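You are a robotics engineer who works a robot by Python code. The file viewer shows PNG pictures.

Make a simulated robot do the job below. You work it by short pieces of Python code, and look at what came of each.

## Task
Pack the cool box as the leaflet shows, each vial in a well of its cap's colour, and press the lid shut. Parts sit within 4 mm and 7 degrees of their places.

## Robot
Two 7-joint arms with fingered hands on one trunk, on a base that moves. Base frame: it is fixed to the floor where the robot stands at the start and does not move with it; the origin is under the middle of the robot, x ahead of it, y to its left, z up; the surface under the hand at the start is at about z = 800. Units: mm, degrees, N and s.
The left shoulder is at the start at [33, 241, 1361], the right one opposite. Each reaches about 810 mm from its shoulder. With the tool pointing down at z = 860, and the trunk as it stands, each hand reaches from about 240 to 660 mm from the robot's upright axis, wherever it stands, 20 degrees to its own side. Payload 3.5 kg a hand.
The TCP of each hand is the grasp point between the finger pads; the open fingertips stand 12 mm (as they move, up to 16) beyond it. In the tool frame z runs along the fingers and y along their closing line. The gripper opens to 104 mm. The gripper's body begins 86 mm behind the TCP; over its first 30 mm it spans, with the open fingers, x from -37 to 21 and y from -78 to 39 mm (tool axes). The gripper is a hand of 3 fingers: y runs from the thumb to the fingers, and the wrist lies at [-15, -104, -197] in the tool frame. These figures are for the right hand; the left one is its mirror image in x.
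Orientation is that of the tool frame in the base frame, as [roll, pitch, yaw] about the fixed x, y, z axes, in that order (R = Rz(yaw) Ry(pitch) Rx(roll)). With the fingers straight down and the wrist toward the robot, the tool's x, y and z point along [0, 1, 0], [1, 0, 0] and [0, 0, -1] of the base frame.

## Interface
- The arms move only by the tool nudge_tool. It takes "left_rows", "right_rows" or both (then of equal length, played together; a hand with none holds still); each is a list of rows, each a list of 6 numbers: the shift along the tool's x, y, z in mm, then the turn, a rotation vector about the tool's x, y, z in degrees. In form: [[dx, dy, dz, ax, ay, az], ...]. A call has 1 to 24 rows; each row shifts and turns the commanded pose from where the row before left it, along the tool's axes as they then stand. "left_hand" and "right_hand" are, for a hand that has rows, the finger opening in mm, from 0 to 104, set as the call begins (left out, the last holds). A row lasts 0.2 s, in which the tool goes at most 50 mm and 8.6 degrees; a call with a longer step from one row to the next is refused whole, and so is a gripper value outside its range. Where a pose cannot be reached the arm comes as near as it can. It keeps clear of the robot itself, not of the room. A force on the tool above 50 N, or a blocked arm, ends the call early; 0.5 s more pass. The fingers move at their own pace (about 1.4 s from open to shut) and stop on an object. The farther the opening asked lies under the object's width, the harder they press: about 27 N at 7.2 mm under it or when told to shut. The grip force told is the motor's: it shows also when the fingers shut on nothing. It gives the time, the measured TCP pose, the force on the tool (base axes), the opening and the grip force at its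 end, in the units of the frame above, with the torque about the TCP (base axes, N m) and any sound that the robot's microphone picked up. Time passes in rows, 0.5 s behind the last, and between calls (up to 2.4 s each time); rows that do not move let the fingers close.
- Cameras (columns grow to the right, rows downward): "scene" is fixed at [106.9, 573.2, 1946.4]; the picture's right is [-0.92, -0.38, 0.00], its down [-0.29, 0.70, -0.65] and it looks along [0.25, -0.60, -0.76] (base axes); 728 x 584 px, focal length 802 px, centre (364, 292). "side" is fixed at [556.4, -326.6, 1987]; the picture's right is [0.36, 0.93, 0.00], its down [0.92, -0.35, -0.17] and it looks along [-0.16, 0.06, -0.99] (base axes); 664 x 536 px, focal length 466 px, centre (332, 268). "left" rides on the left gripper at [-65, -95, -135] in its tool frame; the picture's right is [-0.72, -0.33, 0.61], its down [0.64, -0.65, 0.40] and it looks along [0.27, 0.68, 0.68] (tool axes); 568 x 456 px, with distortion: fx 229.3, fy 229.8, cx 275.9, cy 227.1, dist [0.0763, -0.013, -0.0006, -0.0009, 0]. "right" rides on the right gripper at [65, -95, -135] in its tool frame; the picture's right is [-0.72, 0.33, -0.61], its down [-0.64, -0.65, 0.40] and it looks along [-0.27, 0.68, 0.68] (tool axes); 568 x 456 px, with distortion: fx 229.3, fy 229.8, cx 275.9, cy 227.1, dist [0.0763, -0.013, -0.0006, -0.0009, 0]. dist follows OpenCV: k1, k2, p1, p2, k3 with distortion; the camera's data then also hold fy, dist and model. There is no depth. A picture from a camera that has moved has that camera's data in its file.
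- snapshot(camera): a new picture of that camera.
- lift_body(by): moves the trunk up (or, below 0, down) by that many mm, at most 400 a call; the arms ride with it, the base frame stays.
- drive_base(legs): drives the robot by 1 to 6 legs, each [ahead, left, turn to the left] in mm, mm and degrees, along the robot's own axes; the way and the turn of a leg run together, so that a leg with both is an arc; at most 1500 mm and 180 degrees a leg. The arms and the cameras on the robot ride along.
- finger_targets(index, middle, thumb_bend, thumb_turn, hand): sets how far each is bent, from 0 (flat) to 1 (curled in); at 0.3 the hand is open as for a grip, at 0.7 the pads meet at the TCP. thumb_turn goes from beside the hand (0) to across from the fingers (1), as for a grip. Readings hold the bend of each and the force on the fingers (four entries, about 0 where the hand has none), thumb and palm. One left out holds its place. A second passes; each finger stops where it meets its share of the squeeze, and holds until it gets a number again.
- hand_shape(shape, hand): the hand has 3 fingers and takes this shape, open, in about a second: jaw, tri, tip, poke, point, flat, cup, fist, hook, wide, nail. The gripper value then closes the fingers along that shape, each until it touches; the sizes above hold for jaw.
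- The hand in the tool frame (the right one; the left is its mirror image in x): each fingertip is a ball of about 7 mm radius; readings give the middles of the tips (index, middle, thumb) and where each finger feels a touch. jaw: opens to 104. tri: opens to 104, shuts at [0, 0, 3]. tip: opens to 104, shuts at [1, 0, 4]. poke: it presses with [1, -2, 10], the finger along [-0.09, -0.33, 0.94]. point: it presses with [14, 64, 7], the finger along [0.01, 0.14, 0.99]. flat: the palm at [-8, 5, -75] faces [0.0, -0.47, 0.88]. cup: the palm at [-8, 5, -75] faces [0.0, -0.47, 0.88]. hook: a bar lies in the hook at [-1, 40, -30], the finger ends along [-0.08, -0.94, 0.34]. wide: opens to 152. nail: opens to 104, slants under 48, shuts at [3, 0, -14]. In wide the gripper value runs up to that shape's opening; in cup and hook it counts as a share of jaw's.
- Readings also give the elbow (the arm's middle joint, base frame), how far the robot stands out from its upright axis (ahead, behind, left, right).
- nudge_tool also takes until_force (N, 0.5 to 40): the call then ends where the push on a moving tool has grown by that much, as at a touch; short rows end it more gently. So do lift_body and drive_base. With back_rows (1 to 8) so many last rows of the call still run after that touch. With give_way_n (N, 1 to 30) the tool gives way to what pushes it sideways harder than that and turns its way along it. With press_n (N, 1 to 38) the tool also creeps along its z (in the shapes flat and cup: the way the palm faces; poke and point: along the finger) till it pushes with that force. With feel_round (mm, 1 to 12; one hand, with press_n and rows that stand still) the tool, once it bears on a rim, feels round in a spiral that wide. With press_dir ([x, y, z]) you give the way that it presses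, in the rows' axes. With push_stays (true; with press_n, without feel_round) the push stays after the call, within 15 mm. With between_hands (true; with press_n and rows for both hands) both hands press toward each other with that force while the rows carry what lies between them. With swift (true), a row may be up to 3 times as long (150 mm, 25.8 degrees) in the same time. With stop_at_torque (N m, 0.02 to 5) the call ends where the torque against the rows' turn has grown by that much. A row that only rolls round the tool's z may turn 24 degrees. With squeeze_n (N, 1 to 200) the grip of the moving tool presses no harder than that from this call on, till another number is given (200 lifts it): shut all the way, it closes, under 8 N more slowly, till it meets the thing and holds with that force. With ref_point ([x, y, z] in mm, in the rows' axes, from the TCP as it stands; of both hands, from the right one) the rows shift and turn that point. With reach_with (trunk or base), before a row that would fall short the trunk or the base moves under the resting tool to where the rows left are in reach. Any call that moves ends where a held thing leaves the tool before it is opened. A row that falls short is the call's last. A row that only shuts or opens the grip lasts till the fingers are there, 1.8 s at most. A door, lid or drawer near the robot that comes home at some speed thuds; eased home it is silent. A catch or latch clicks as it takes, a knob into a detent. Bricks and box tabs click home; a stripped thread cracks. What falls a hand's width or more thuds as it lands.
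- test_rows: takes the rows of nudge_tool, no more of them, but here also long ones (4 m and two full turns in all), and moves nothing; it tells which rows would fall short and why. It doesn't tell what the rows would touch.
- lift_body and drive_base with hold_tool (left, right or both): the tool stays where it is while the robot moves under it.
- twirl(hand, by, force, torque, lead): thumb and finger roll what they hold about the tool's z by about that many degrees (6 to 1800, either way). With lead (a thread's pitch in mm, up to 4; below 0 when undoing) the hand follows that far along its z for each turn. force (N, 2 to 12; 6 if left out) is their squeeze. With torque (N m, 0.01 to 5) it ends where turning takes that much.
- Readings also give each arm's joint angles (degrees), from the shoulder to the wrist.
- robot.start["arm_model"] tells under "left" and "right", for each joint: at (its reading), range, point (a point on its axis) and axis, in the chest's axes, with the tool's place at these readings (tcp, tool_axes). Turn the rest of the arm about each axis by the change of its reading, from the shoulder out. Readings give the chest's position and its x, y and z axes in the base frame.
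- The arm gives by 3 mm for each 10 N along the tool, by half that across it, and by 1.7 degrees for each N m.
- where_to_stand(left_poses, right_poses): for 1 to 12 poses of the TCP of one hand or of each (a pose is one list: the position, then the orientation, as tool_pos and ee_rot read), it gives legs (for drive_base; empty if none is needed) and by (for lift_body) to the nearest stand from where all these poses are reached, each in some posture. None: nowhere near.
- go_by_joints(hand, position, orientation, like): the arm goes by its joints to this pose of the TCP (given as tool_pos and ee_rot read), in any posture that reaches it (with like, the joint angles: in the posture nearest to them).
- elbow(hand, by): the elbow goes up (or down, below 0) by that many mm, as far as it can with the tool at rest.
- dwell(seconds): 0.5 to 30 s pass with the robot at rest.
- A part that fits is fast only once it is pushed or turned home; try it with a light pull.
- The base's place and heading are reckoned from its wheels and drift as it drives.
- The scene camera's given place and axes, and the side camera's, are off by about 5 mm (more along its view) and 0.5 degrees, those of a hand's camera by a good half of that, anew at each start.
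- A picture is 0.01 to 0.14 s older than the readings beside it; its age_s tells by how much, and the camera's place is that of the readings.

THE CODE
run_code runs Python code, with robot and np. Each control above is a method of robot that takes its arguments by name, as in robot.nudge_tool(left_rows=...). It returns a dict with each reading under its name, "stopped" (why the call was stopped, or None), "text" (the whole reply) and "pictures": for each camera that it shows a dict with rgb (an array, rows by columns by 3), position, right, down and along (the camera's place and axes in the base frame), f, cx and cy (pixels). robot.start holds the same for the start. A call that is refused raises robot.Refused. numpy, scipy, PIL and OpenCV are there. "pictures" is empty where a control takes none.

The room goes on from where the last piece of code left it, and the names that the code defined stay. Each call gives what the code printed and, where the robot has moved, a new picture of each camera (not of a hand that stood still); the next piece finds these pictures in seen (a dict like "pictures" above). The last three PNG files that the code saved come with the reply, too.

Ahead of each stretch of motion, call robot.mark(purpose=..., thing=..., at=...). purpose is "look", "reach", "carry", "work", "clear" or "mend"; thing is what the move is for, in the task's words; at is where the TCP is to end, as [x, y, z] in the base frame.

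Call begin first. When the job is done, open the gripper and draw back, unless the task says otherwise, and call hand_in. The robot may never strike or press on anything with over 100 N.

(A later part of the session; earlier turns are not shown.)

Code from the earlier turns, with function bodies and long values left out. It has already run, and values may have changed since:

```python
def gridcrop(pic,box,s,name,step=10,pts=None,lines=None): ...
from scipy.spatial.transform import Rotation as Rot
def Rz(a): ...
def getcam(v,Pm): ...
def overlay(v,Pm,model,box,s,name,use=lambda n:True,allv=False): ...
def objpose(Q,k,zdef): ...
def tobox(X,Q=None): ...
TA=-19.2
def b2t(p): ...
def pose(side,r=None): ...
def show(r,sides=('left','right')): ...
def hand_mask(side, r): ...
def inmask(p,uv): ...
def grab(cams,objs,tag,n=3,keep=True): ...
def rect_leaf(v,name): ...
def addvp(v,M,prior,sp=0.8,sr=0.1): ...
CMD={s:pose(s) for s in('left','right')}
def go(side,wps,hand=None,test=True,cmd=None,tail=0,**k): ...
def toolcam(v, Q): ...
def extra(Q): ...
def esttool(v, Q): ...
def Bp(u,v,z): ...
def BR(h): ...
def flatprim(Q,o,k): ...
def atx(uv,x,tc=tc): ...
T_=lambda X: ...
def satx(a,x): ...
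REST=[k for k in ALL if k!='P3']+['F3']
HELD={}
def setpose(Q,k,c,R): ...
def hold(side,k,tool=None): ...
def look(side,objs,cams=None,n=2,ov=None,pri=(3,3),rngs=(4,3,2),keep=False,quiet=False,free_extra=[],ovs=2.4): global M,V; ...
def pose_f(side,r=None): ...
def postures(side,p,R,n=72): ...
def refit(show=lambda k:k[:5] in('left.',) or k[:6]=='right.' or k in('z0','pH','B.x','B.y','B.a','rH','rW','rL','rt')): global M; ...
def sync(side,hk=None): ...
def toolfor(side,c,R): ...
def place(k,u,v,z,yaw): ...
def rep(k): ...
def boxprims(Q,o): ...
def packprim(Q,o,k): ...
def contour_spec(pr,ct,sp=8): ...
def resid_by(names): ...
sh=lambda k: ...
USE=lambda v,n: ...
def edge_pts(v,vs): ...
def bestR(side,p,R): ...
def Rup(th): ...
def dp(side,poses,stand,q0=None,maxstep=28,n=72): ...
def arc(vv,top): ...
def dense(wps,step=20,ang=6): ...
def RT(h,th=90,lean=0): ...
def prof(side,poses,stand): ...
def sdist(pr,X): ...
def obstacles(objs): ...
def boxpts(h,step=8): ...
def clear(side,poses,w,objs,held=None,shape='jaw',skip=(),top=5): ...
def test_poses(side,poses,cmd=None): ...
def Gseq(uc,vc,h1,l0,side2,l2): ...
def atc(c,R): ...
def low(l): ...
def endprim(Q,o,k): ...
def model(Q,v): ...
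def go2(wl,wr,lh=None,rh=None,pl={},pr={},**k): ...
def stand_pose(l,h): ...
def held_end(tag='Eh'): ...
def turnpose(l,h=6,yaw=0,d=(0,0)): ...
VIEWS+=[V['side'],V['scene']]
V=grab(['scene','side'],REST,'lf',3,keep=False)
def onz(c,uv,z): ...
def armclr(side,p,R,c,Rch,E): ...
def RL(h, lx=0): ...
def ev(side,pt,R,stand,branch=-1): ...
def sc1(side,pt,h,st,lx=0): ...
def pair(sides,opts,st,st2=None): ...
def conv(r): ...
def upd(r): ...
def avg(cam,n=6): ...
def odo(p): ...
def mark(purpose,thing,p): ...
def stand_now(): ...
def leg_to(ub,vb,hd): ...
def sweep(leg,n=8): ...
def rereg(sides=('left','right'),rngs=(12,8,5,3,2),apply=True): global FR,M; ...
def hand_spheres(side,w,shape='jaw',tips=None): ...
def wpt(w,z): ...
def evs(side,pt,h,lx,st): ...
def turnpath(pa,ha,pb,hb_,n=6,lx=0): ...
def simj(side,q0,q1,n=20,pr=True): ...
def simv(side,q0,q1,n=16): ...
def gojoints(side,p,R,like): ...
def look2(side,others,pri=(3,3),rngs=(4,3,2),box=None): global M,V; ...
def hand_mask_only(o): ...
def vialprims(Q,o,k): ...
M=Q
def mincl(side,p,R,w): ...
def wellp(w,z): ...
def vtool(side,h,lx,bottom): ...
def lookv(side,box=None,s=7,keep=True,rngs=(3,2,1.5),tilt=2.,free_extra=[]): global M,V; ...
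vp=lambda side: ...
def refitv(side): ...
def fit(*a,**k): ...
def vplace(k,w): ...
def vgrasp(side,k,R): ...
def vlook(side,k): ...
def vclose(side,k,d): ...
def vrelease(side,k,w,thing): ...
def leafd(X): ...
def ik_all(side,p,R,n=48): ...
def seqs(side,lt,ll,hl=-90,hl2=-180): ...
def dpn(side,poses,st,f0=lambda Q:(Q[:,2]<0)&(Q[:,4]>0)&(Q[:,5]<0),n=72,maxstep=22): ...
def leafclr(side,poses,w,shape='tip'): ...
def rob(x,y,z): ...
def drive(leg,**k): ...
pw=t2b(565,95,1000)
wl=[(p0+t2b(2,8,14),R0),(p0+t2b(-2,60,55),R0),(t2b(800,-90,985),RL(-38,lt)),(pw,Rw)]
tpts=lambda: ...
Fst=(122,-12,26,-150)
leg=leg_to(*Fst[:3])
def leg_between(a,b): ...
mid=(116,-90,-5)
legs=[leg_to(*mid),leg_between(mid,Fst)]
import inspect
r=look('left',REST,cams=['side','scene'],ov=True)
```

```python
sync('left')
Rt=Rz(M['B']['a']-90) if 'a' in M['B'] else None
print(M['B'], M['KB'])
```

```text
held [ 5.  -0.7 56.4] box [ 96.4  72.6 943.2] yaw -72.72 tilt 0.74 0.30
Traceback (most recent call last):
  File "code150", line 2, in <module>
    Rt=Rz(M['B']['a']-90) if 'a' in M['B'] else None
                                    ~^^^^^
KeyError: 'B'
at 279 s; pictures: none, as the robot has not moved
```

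```python
Rt=Rz(M['KB.a']-180-90)
print(M['KB.a']-180-90, M['B.a']-90, tobox(Bp(-19.4,0.2,850)))
def tp_(u,v,z): return toolfor('left',Bp(u,v,z),Rt)
w=[tp_(-19.4,0.2,943),tp_(-21.5,0.2,915),tp_(-21.5,0.2,858)]
print([tobox(p).round(1) for p,R in w])
allp=dense([CMD['left']]+w)
clear('left',allp,24,REST,tpts(),shape='tip',top=8)
clear('left',dense([tp_(-19.4,0.2,858),tp_(-19.4,0.2,829)]),24,REST,None,shape='tip',top=8)
clear('left',dense([tp_(-19.4,0.2,829),tp_(-19.4,0.2,900)]),31,REST,None,shape='tip',top=8)
clear('left',dense([tp_(-19.4,0.2,829),tp_(-19.4,0.2,900)]),36,REST,None,shape='tip',top=8)
go('left',w+[tp_(-19.4,0.2,829)],test='only')
```

```text
-109.31396975898579 -109.06060032837185 [-1.94e+01  2.00e-01  8.50e+02]
[array([-1.920e+01, -2.000e-01,  9.996e+02]), array([-2.130e+01, -2.000e-01,  9.716e+02]), array([-2.130e+01, -2.000e-01,  9.146e+02])]
clear: KByel/held 9.6@12, KBbar/held 10.8@12, KBbar/thumb 11.1@12, KBbar/index 11.9@12, KBpost-1/held 12.2@12, KBpost1/held 12.2@12, KBpost-1/thumb 16.0@12, KBpost1/index 17.6@12 of 13
clear: KBbar/middle 4.8@2, KBbar/thumb 5.9@2, KBpost-1/thumb 7.0@2, gNLcap/thumb 7.0@2, gNRcap/index 7.9@2, KBpost1/index 9.1@2, KBbar/index 9.1@1, gNLbody/thumb 14.9@2 of 3
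clear: gNLcap/thumb 4.4@0, KBbar/middle 4.8@0, gNRcap/index 5.1@0, KBbar/thumb 6.8@0, KBpost-1/thumb 7.3@0, KBbar/index 9.2@1, KBpost1/index 9.2@0, gNLbody/thumb 12.6@0 of 5
clear: gNLcap/thumb 2.1@0, gNRcap/index 3.2@0, KBbar/middle 4.8@0, KBbar/thumb 7.6@0, KBpost-1/thumb 7.8@0, KBbar/index 9.3@1, KBpost1/index 9.3@0, gNLbody/thumb 11.1@0 of 5
9 every row is in reach
left fingertips at the last pose, as now bent (base frame): [[420.0, -147.0, 882.0], [441.0, -131.0, 943.0], [433.0, -109.0, 883.0]]
at 279 s; pictures: scene, side
```

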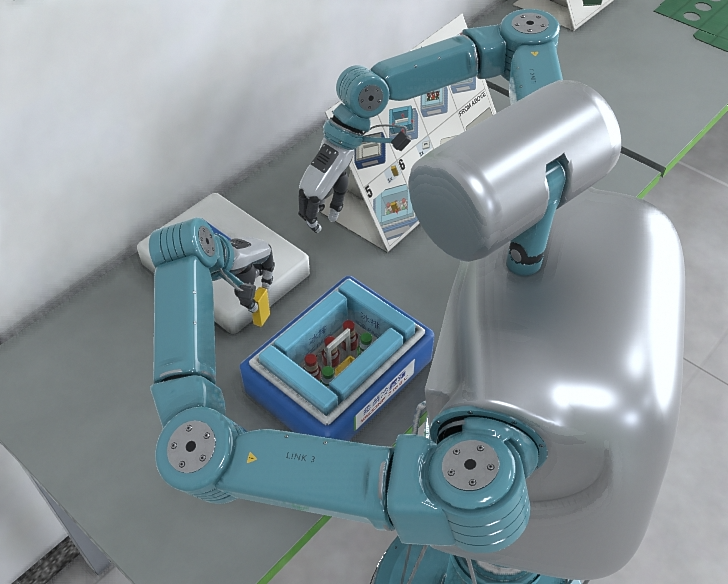

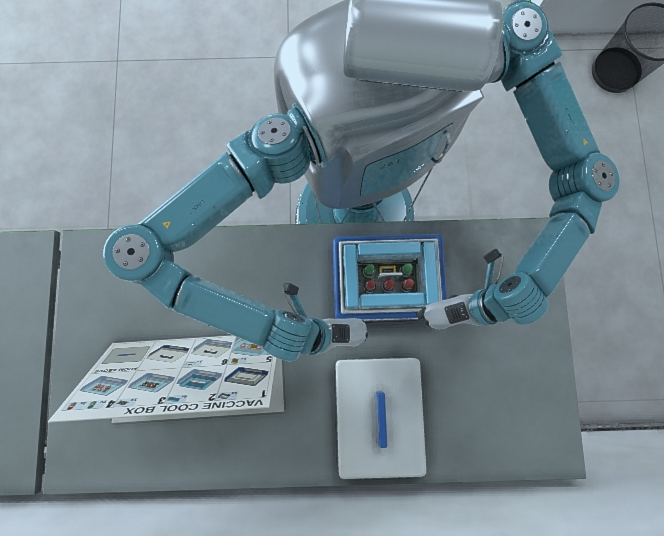

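```python
mark('carry','yellow tag',w[-1][0])
r=go('left',w,vmax=25,wmax=6,blend=20,rampout=4)
r=look('left',REST,cams=['side','scene'],ov=(230,170,420,350),ovs=5)
```

```text
left pos [425.82, -128.52, 915.0] rot [179.8, 5.4, -18.69] F [-0.6, 0.3, 0.4] T [0.02, 0.01, -0.03] w 24.0 gf 7.5
   tips [[0.1, 19.5, 4.1], [9.5, -2.0, -58.3], [-0.4, -20.8, 3.1]] ff [6.8, 0.1, 0.0, 0.0, 6.9, 0.0] q [71.3, 6.8, -80.9, 96.9, 87.9, -68.0, -30.2]
  | left joints allow a turn about the tool's z of: [80.0, -150.0]
   err [-0.1  1.6  0.4] [0.13 0.07 0.18] rows 12 t 281.3
[('left101', 287, 0.16), ('side101', 406, 0.23), ('scene101', 257, 0.14)]

held in tool [ 5.  -0.9 56.5] box frame [-2.090e+01  7.000e-01  8.582e+02] yaw -90.73 tilt -0.24 1.08 sig [np.float64(0.42), np.float64(1.17), np.float64(1.97), np.float64(1.64), np.float64(0.87), np.float64(1.95)]
tool [ 426.6 -129.9  914.9] box [-2.070e+01  2.000e-01  9.149e+02] vs cmd [0.7 0.1 0.3] [-0.05 -0.04  0.08] vs reading [ 0.7 -1.4 -0.1]
at 281 s; pictures: scene, left, side, a.png
```

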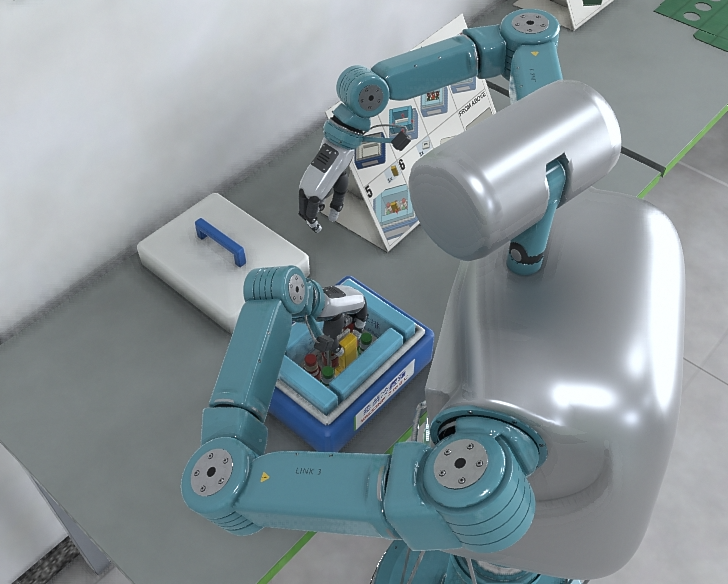

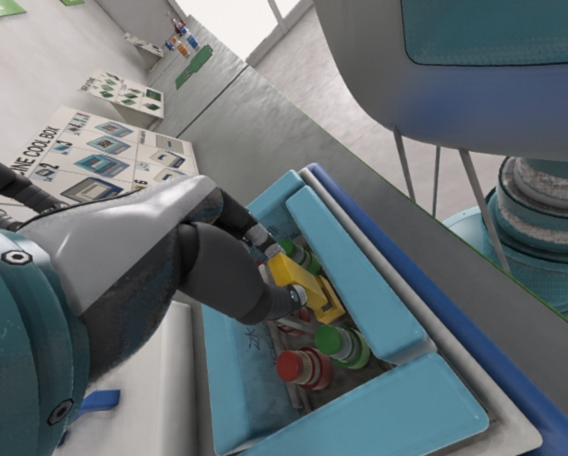

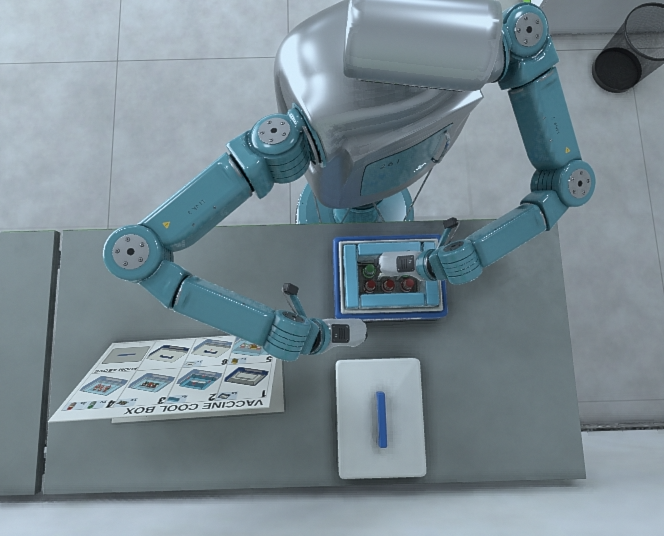

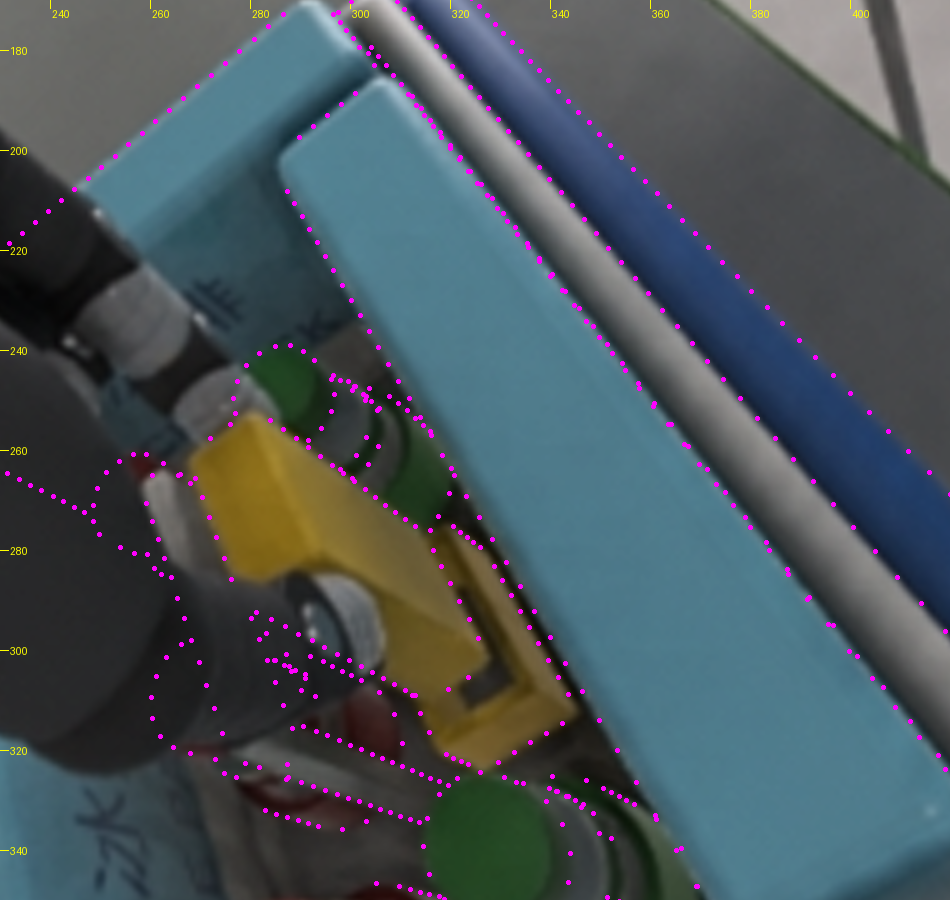

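```python
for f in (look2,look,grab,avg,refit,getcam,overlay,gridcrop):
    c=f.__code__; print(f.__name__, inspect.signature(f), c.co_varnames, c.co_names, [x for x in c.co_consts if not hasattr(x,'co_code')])
print(type(VIEWS), len(VIEWS), type(V), list(V.keys()) if isinstance(V,dict) else None)
```

```text
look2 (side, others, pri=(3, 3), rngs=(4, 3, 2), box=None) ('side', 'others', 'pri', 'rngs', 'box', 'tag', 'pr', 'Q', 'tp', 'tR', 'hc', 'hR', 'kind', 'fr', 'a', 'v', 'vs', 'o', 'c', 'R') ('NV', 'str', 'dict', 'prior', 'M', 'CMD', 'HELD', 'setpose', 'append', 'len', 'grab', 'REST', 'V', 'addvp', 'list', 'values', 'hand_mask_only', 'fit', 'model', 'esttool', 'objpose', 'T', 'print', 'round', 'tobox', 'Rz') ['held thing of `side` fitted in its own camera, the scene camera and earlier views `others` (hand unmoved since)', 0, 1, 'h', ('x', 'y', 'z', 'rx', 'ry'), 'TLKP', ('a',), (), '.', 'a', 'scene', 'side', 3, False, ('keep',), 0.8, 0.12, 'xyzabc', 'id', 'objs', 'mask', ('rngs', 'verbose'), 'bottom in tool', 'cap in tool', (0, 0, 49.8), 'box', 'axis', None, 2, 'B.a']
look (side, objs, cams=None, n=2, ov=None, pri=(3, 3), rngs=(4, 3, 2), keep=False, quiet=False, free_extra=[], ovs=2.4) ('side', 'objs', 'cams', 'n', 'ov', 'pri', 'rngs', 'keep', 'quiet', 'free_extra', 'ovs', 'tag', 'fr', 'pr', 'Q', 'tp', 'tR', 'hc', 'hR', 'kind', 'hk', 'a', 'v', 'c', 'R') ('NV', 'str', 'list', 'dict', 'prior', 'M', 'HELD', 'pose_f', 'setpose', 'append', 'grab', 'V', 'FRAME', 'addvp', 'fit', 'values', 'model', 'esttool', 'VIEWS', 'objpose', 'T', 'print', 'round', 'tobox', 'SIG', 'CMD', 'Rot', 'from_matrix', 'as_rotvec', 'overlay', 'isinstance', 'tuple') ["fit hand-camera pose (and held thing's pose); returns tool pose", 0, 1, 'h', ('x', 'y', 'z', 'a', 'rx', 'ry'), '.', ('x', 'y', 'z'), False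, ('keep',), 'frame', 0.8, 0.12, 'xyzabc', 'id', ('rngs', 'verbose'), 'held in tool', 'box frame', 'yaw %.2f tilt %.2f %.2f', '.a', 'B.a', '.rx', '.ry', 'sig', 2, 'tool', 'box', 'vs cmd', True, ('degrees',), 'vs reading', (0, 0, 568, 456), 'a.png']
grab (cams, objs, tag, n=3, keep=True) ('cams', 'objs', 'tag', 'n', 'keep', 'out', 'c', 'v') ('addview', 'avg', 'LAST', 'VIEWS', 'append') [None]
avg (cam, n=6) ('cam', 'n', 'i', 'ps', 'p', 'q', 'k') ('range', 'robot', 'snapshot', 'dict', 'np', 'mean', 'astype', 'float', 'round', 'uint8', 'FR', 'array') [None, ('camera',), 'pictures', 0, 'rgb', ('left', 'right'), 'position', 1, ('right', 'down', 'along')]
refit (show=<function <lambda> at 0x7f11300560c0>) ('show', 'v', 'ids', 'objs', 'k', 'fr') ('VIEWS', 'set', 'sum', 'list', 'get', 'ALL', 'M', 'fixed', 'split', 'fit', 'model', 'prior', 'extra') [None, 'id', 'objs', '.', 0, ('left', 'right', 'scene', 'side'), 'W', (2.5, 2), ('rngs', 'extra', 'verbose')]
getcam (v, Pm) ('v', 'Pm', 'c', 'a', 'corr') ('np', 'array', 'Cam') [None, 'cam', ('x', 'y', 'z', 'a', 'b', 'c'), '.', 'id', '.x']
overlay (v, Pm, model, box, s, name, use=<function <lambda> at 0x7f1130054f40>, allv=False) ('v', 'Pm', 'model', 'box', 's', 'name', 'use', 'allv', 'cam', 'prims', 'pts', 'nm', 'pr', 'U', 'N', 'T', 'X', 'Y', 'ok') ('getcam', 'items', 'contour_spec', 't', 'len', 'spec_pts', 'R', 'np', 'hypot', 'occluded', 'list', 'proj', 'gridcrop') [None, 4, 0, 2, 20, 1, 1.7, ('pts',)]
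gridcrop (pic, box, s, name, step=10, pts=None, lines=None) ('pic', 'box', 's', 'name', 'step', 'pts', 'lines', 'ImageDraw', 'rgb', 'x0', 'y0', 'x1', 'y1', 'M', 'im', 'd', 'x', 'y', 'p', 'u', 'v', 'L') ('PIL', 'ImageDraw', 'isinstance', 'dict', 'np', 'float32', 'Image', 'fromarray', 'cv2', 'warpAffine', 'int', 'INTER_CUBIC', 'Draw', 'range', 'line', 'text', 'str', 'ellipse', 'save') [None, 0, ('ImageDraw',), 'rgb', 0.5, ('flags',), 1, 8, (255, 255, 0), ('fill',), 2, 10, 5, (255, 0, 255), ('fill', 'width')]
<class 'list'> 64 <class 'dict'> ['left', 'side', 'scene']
at 281 s; pictures: none, as the robot has not moved
```

```python
look('right',REST,cams=['side','scene'],ov=True)
vr=V['right']
```

```text
[('right102', 364, 0.2), ('side102', 406, 0.24), ('scene102', 253, 0.13)]

tool [ 534.5 -288.1  999.5] box [ 133.  -114.1  999.5] vs cmd [ 0.7 -0.5 -0. ] [-0.18 -0.04  0.16] vs reading [ 0.6 -0.2  0.1]
at 281 s; pictures: a.png
```

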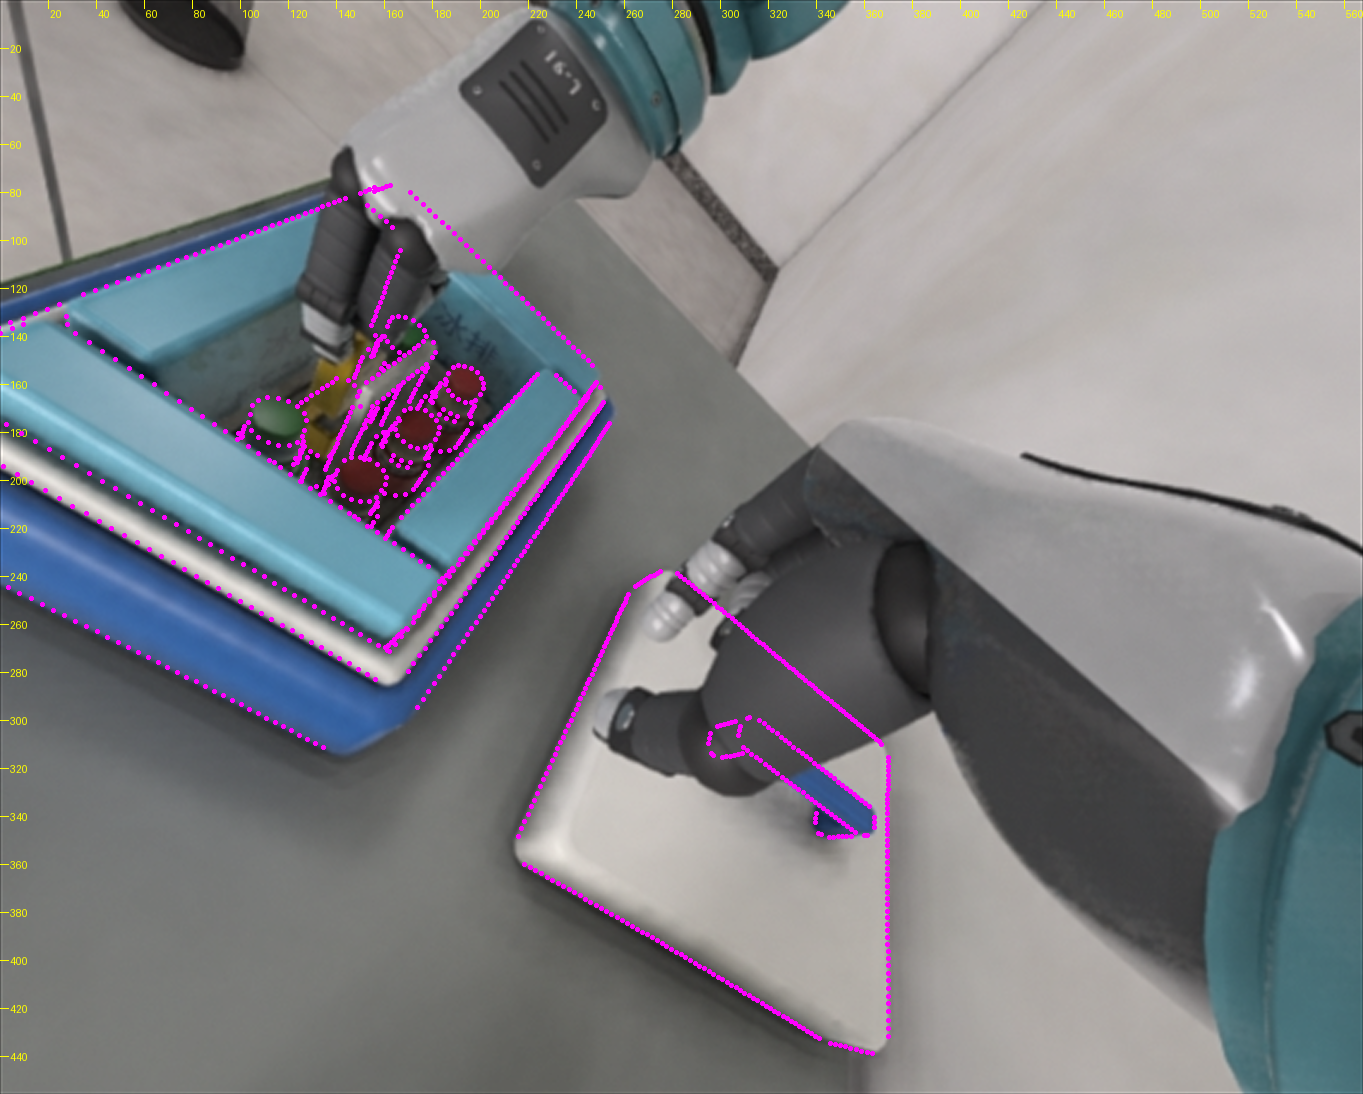

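```python
H0=HELD['left']
look2('left',[vr],rngs=(3,2,2))
overlay(V['left'],M,model,(250,230,370,340),8,'a.png')
overlay(vr,M,model,(100,120,200,210),9,'b.png')
overlay(V['scene'],M,model,(300,310,390,400),10,'c.png')
```

```text
[('left103', 291, 0.16), ('scene103', 257, 0.13), ('side103', 406, 0.23), ('right102', 405, 0.2)]
Th103.x 426.73±0.35; Th103.y -129.93±0.94; Th103.z 857.31±0.79; Th103.rx -0.51±0.66; Th103.ry 1.23±1.46; Th103.a -110.79±1.15
bottom in tool [ 5.4 -0.4 57.4] cap in tool [1.3 1.  7.8] box [-2.060e+01  2.000e-01  8.573e+02] axis [ 0.008 -0.022  1.   ]
at 281 s; pictures: a.png, b.png, c.png
```

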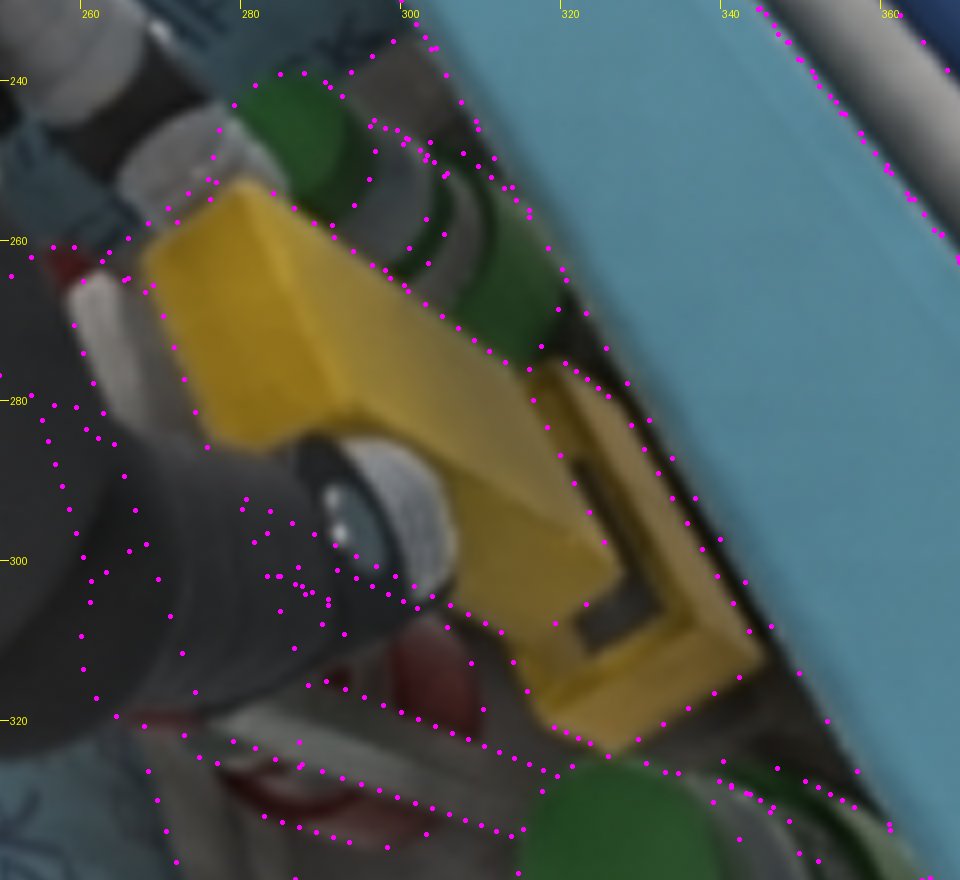

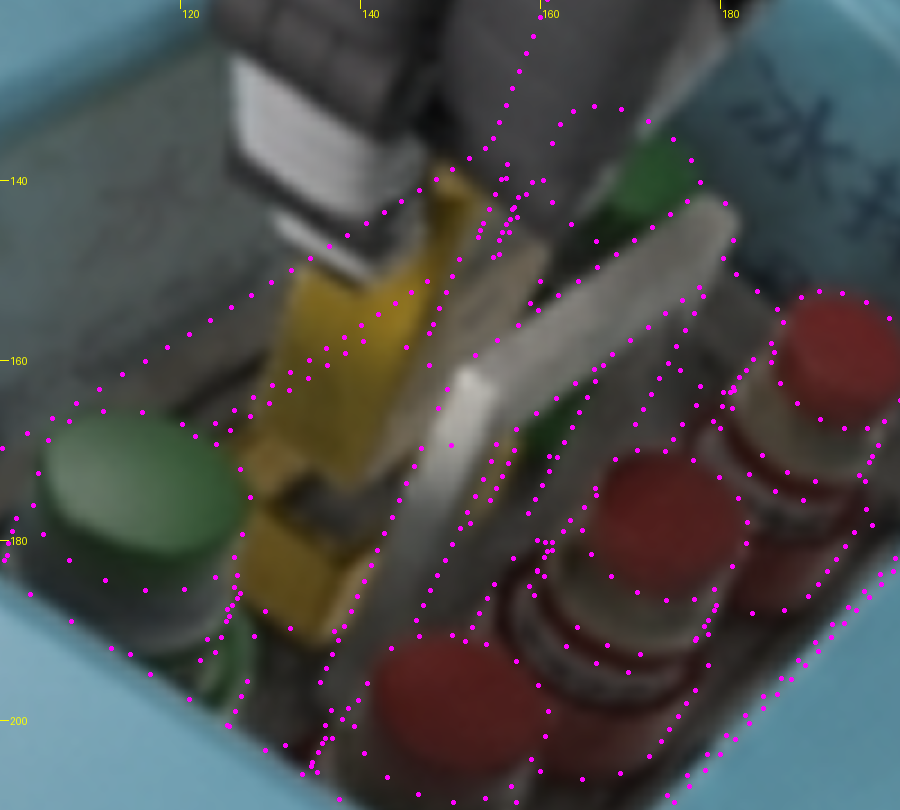

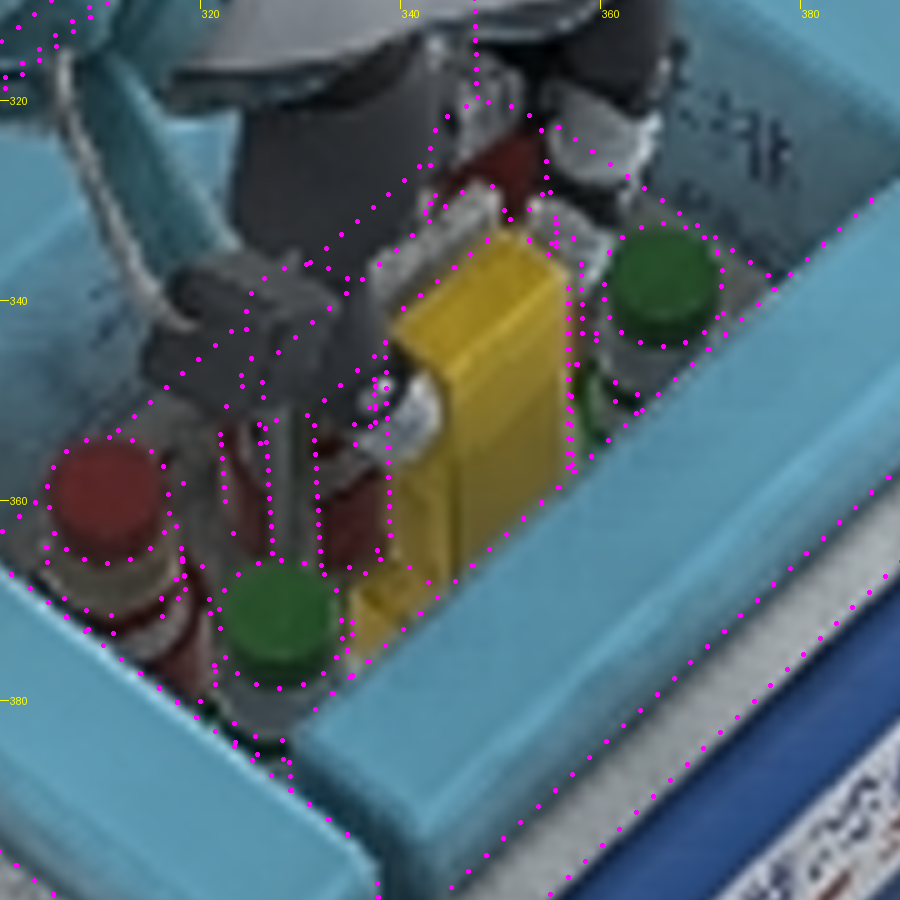

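```python
sync('left')
hc,hR,_=HELD['left']; print(hc)
# blend the two estimates of the held pose
HELD['left']=((hc+H0[0])/2, Rot.from_matrix([hR,H0[1]]).mean().as_matrix(),'T')
w=[tp_(-19.4,0.2,853),tp_(-19.4,0.2,828.5)]
print([tobox(p).round(1) for p,R in w], tobox(CMD['left'][0]).round(1))
mark('carry','yellow tag',w[-1][0])
r=go('left',w,vmax=4,wmax=2,blend=2,until_force=2)
r=look('left',REST,cams=['side','scene'],ov=(250,230,370,340),ovs=8)
```

```text
held [ 5.4 -0.4 57.4] box [-2.060e+01  2.000e-01  8.573e+02] yaw -91.73 tilt -0.51 1.23
[ 5.40809235 -0.4068566  57.36140757]
[array([-19.8,   1. , 910.2]), array([-19.8,   1. , 885.7])] [-2.070e+01  2.000e-01  9.149e+02]
STOPPED stopped in row 6 (left hand): the force on the tool changed by as much as was asked; the commanded pose now lies on the row's line, as far along as the tool got
left pos [427.21, -129.32, 905.1] rot [178.7, 4.9, -17.89] F [0.5, -0.3, 1.8] T [0.01, -0.02, 0.02] w 24.0 gf 7.1
   tips [[0.1, 19.5, 4.1], [9.5, -2.0, -58.3], [-0.4, -20.8, 3.1]] ff [7.1, 0.0, 0.0, 0.1, 7.2, 0.0] q [69.8, 7.5, -81.1, 96.9, 86.7, -66.4, -30.9]
  | left joints allow a turn about the tool's z of: [80.0, -150.0]
  | stopped in row 6 (left hand): the force on the tool changed by as much as was asked; the commanded pose now lies on the row's line, as far along as the tool got
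   err [-0.5  0.1 19.4] [ 0.2  -0.05  0.03] rows 10 t 282.9
[('left104', 282, 0.2), ('side104', 407, 0.23), ('scene104', 234, 0.13)]

held in tool [ 5.3 -0.9 56.4] box frame [-1.910e+01 -5.000e-01  8.485e+02] yaw -90.76 tilt 0.17 0.04 sig [np.float64(0.45), np.float64(1.27), np.float64(1.95), np.float64(1.74), np.float64(0.92), np.float64(1.89)]
tool [ 427.4 -130.5  905.1] box [-1.970e+01 -1.000e-01  9.051e+02] vs cmd [ 0.2 -1.2  0. ] [ 0.04 -0.1  -0.25] vs reading [ 0.2 -1.2  0. ]
at 283 s; pictures: scene, left, side, a.png
```

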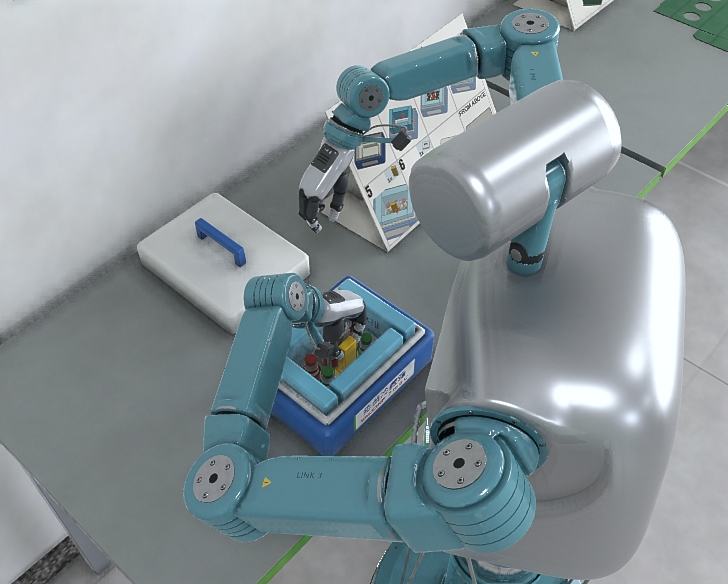

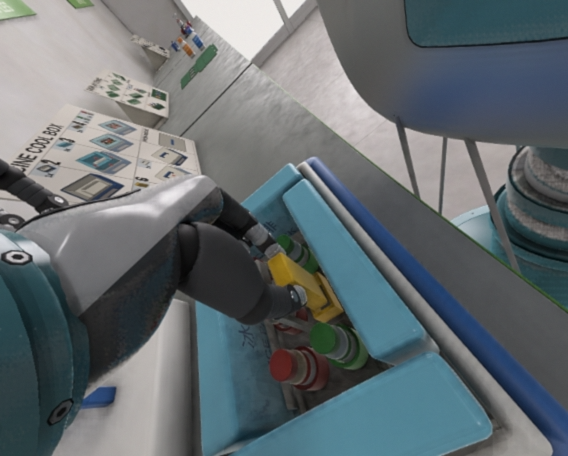

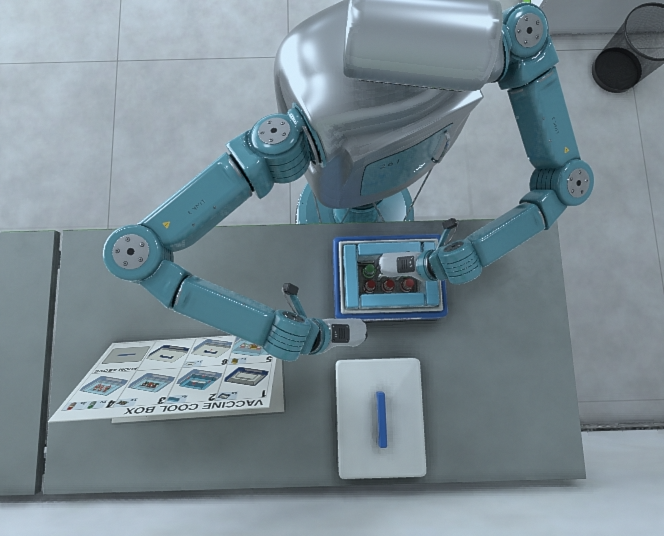

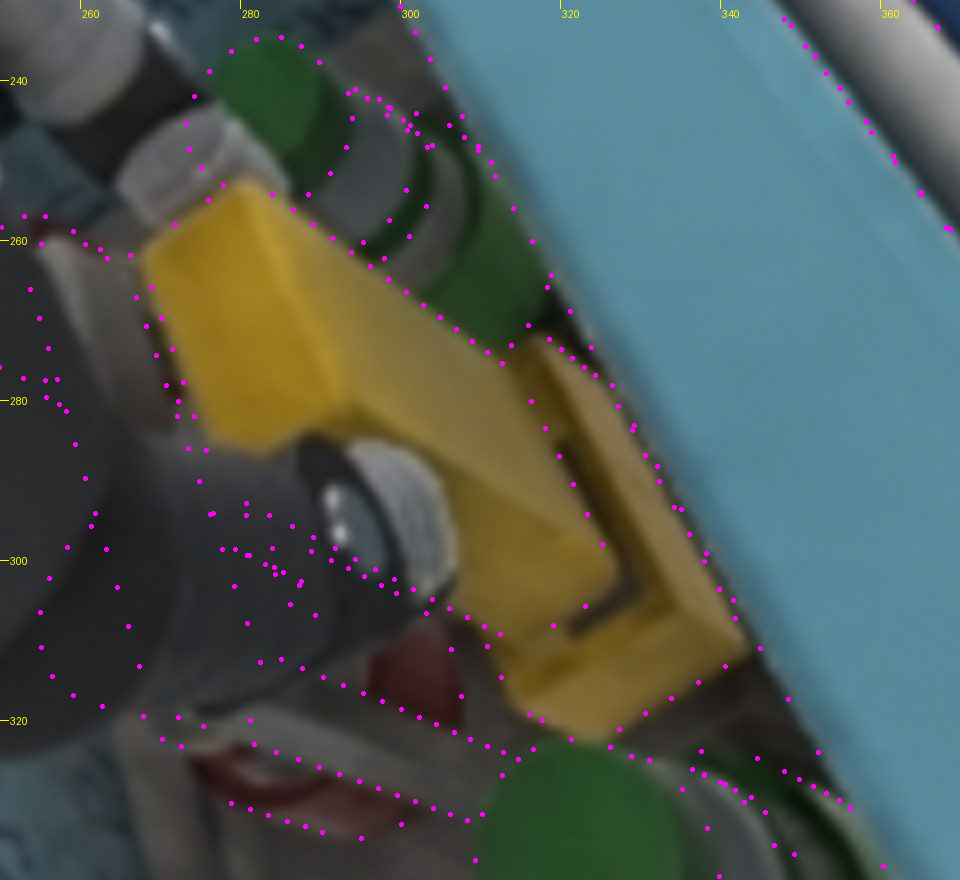

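```python
print({k:round(M[k],2) for k in ('kyq','kyH','kyW','kyL','kox','koy','tL','tW','tH','kB','kT','kq','kp')})
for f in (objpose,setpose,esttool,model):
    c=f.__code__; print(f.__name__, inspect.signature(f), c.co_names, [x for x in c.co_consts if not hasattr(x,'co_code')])
print([ (v['id'],[o for o in v['objs'] if o[0] in 'KT']) for v in VIEWS if v['id'][:4] in('left','righ')])
vl=V['left']; print(vl.keys())
pl=avg('left',16); pr_=avg('right',16)
import cv2
from PIL import Image
def enh(p,box,s,name,gain=1.0,lines=None,pts=None):
    rgb=p['rgb'] if isinstance(p,dict) else p
    x0,y0,x1,y1=box
    sub=rgb[y0:y1,x0:x1].astype(float)
    lo,hi=np.percentile(sub,0.5),np.percentile(sub,99.5)
    out=np.clip((rgb.astype(float)-lo)/(hi-lo)*gain,0,1)**0.8*255
    gridcrop(out.astype(np.uint8),box,s,name,step=5,lines=lines,pts=pts)
enh(pl,(295,262,355,330),16,'a.png',1.2)
enh(pr_,(115,140,170,200),18,'b.png',1.6)
```

```text
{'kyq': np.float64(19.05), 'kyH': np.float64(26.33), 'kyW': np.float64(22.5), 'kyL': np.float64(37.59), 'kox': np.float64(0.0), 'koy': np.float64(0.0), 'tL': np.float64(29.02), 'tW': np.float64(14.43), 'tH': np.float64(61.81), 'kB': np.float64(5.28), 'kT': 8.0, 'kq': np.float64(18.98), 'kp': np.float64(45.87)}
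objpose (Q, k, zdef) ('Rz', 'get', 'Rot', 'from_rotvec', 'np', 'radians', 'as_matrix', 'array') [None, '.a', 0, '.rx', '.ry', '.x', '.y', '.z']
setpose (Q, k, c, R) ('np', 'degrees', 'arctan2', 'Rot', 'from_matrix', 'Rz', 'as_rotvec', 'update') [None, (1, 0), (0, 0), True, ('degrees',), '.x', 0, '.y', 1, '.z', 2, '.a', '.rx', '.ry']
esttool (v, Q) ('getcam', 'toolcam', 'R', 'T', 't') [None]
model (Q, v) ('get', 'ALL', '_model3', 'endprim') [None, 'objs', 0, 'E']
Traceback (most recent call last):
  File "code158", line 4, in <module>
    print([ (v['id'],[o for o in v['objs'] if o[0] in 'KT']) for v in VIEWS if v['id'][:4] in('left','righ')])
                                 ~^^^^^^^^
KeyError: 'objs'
at 283 s; pictures: none, as the robot has not moved
```

```python
print([ (v['id'],[o for o in v.get('objs',[]) if o[0] in 'KT']) for v in VIEWS if v['id'][:4] in('left','righ')])
vl=V['left']; print(vl.keys())
pl=avg('left',16); pr_=avg('right',16)
import cv2
from PIL import Image
def enh(p,box,s,name,gain=1.0,lines=None,pts=None):
    rgb=p['rgb'] if isinstance(p,dict) else p
    x0,y0,x1,y1=box
    sub=rgb[y0:y1,x0:x1].astype(float)
    lo,hi=np.percentile(sub,0.5),np.percentile(sub,99.5)
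    out=np.clip((rgb.astype(float)-lo)/(hi-lo)*gain,0,1)**0.8*255
    gridcrop(out.astype(np.uint8),box,s,name,step=5,lines=lines,pts=pts)
enh(pl,(295,262,355,330),16,'a.png',1.2)
enh(pr_,(115,140,170,200),18,'b.png',1.6)
```

```text
[('left0', []), ('right0', []), ('left1', ['K', 'T']), ('right1', ['K', 'T']), ('right2', ['K', 'T']), ('right3', ['K', 'T']), ('left4', ['K', 'T']), ('left15', ['K', 'T']), ('left19', ['K', 'T']), ('left20', ['K', 'T']), ('right23', ['K', 'T']), ('left24', ['K', 'T']), ('right27', ['K', 'T']), ('right29', ['K', 'T']), ('right30', ['K', 'T']), ('right31', ['K', 'T']), ('right35', ['K', 'T']), ('right38', ['K', 'T']), ('left41', ['K', 'T']), ('right42', ['K', 'T']), ('left43', ['K', 'T']), ('left44', ['K', 'T']), ('left46', ['K', 'T']), ('left47', ['K', 'T']), ('left51', ['K', 'T']), ('left52', ['K', 'T']), ('right57', ['K', 'T']), ('left58', ['K', 'T']), ('right59', ['K', 'T']), ('right60', ['K', 'T']), ('right63', ['T', 'Kh63']), ('right64', ['T', 'Kh64']), ('right65', ['T', 'Kh65']), ('right68', ['T', 'KB']), ('left69', ['T', 'KB']), ('left71', ['T', 'KB']), ('left74', ['T', 'KB']), ('left76', ['T', 'KB']), ('left78', ['T', 'KB']), ('right80', ['T', 'KB']), ('right82', ['T', 'KB']), ('right84', ['T', 'KB']), ('right87', ['T', 'KB']), ('left89', ['T', 'KB']), ('left93', ['T', 'KB']), ('left94', ['T', 'KB']), ('left95', ['T', 'KB'])]
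dict_keys(['position', 'right', 'down', 'along', 'f', 'cx', 'cy', 'fy', 'dist', 'model', 'age_s', 'rgb', 'cam', 'id', 'objs', 'w', 'r', 'mask', 'lin'])
at 283 s; pictures: a.png, b.png
```

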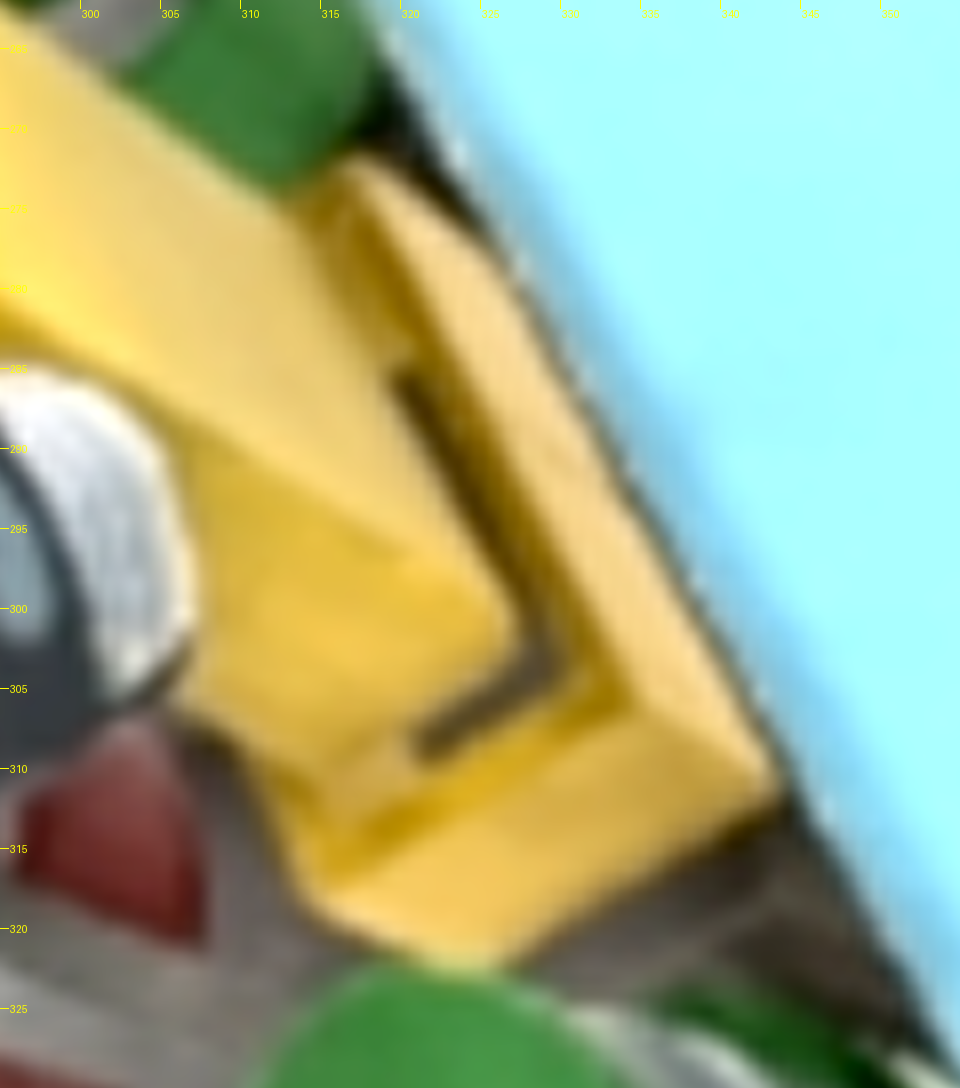

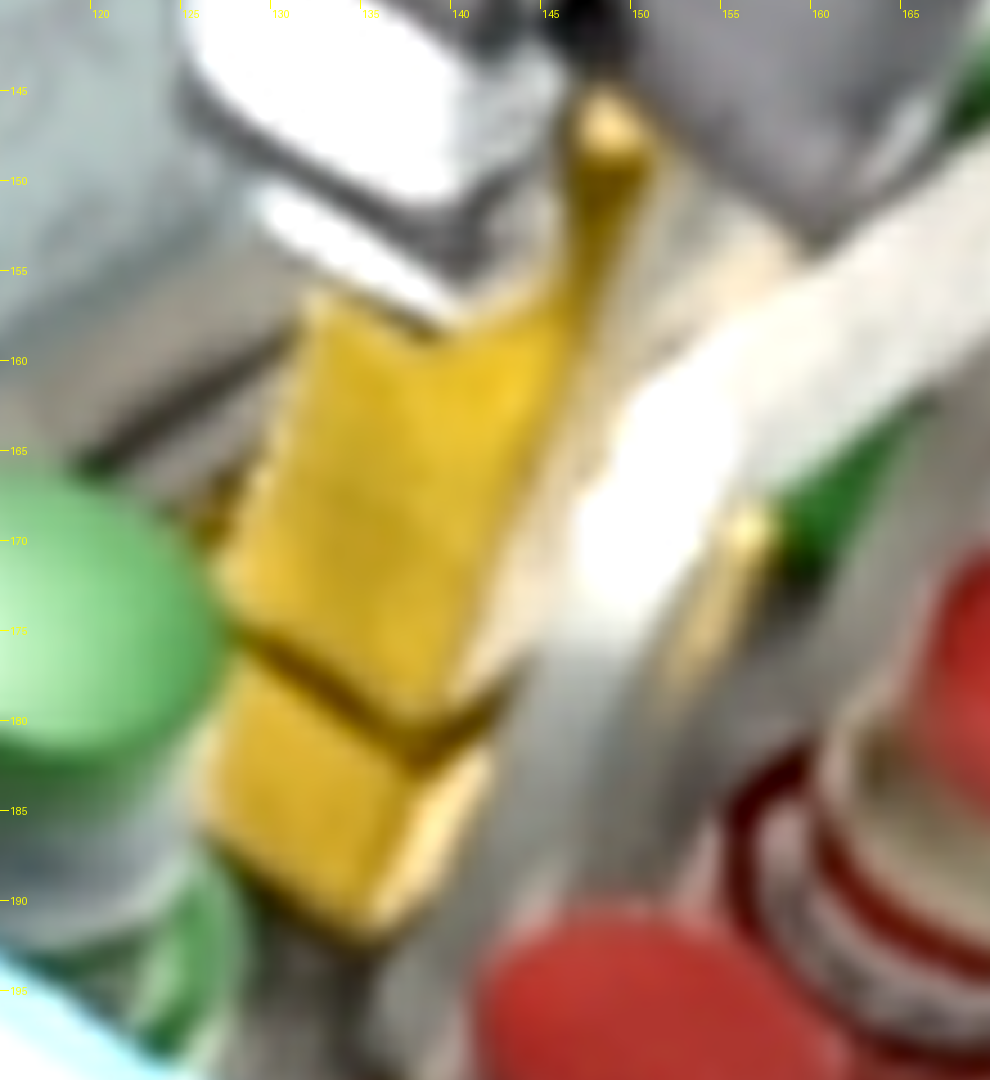

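```python
cam=getcam(vl,M)
print([a for a in dir(cam) if not a.startswith('_')])
from scipy.optimize import least_squares
def bp(cam,uv,z):
    f=lambda x: np.ravel(cam.proj(Bp(x[0],x[1],z)[None]))[:2]-np.array(uv)
    return least_squares(f,[-19,0]).x
zr=M['KB.z']+M['kyH']; print(zr)
# sample colour profiles on the rim plane -> rectified top view
def rect(p,cam,z,name,u0=-36,u1=-2,v0=-25,v1=25,s=20,gain=1.0):
    us=np.arange(u0,u1,1/s); vs=np.arange(v1,v0,-1/s)
    UU,VV=np.meshgrid(us,vs,indexing='ij')
    o=Bp(0,0,z); eu=Bp(1,0,z)-o; ev_=Bp(0,1,z)-o
    X=o+UU[...,None]*eu+VV[...,None]*ev_
    P=np.array(cam.proj(X.reshape(-1,3)))
    if P.shape[0]!=X.size//3: P=P.T
    P=P[:,:2].reshape(UU.shape+(2,)).astype(np.float32)
    im=cv2.remap(p['rgb'],P[...,0],P[...,1],cv2.INTER_CUBIC).astype(float)
    lo,hi=np.percentile(im,0.5),np.percentile(im,99.5)
    im=(np.clip((im-lo)/(hi-lo)*gain,0,1)*255).astype(np.uint8)[::-1].copy()
    from PIL import ImageDraw
    I=Image.fromarray(im); d=ImageDraw.Draw(I)
    for u in range(int(u0),int(u1)+1,2):
        y=(u1-u)*s; d.line([(0,y),(8,y)],fill=(255,0,255)); d.text((10,y-5),str(u),fill=(255,0,255))
    for v in range(int(v0),int(v1)+1):
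        if v%2: continue
        x=(v1-v)*s; d.line([(x,0),(x,8)],fill=(255,0,255)); d.text((x-5,10),str(v),fill=(255,0,255))
    I.save(name)
rect(pl,cam,zr,'a.png')
rect(pr_,getcam(vr,M),zr,'b.png',gain=1.4)
v69=[v for v in VIEWS if v['id']=='left69'][0]
rect(v69,getcam(v69,M),zr,'c.png')
```

```text
['R', 'atz', 'cx', 'cy', 'd', 'dis', 'f', 'fy', 'p', 'proj', 'ray', 't']
848.3732237805692
at 283 s; pictures: a.png, b.png, c.png
```

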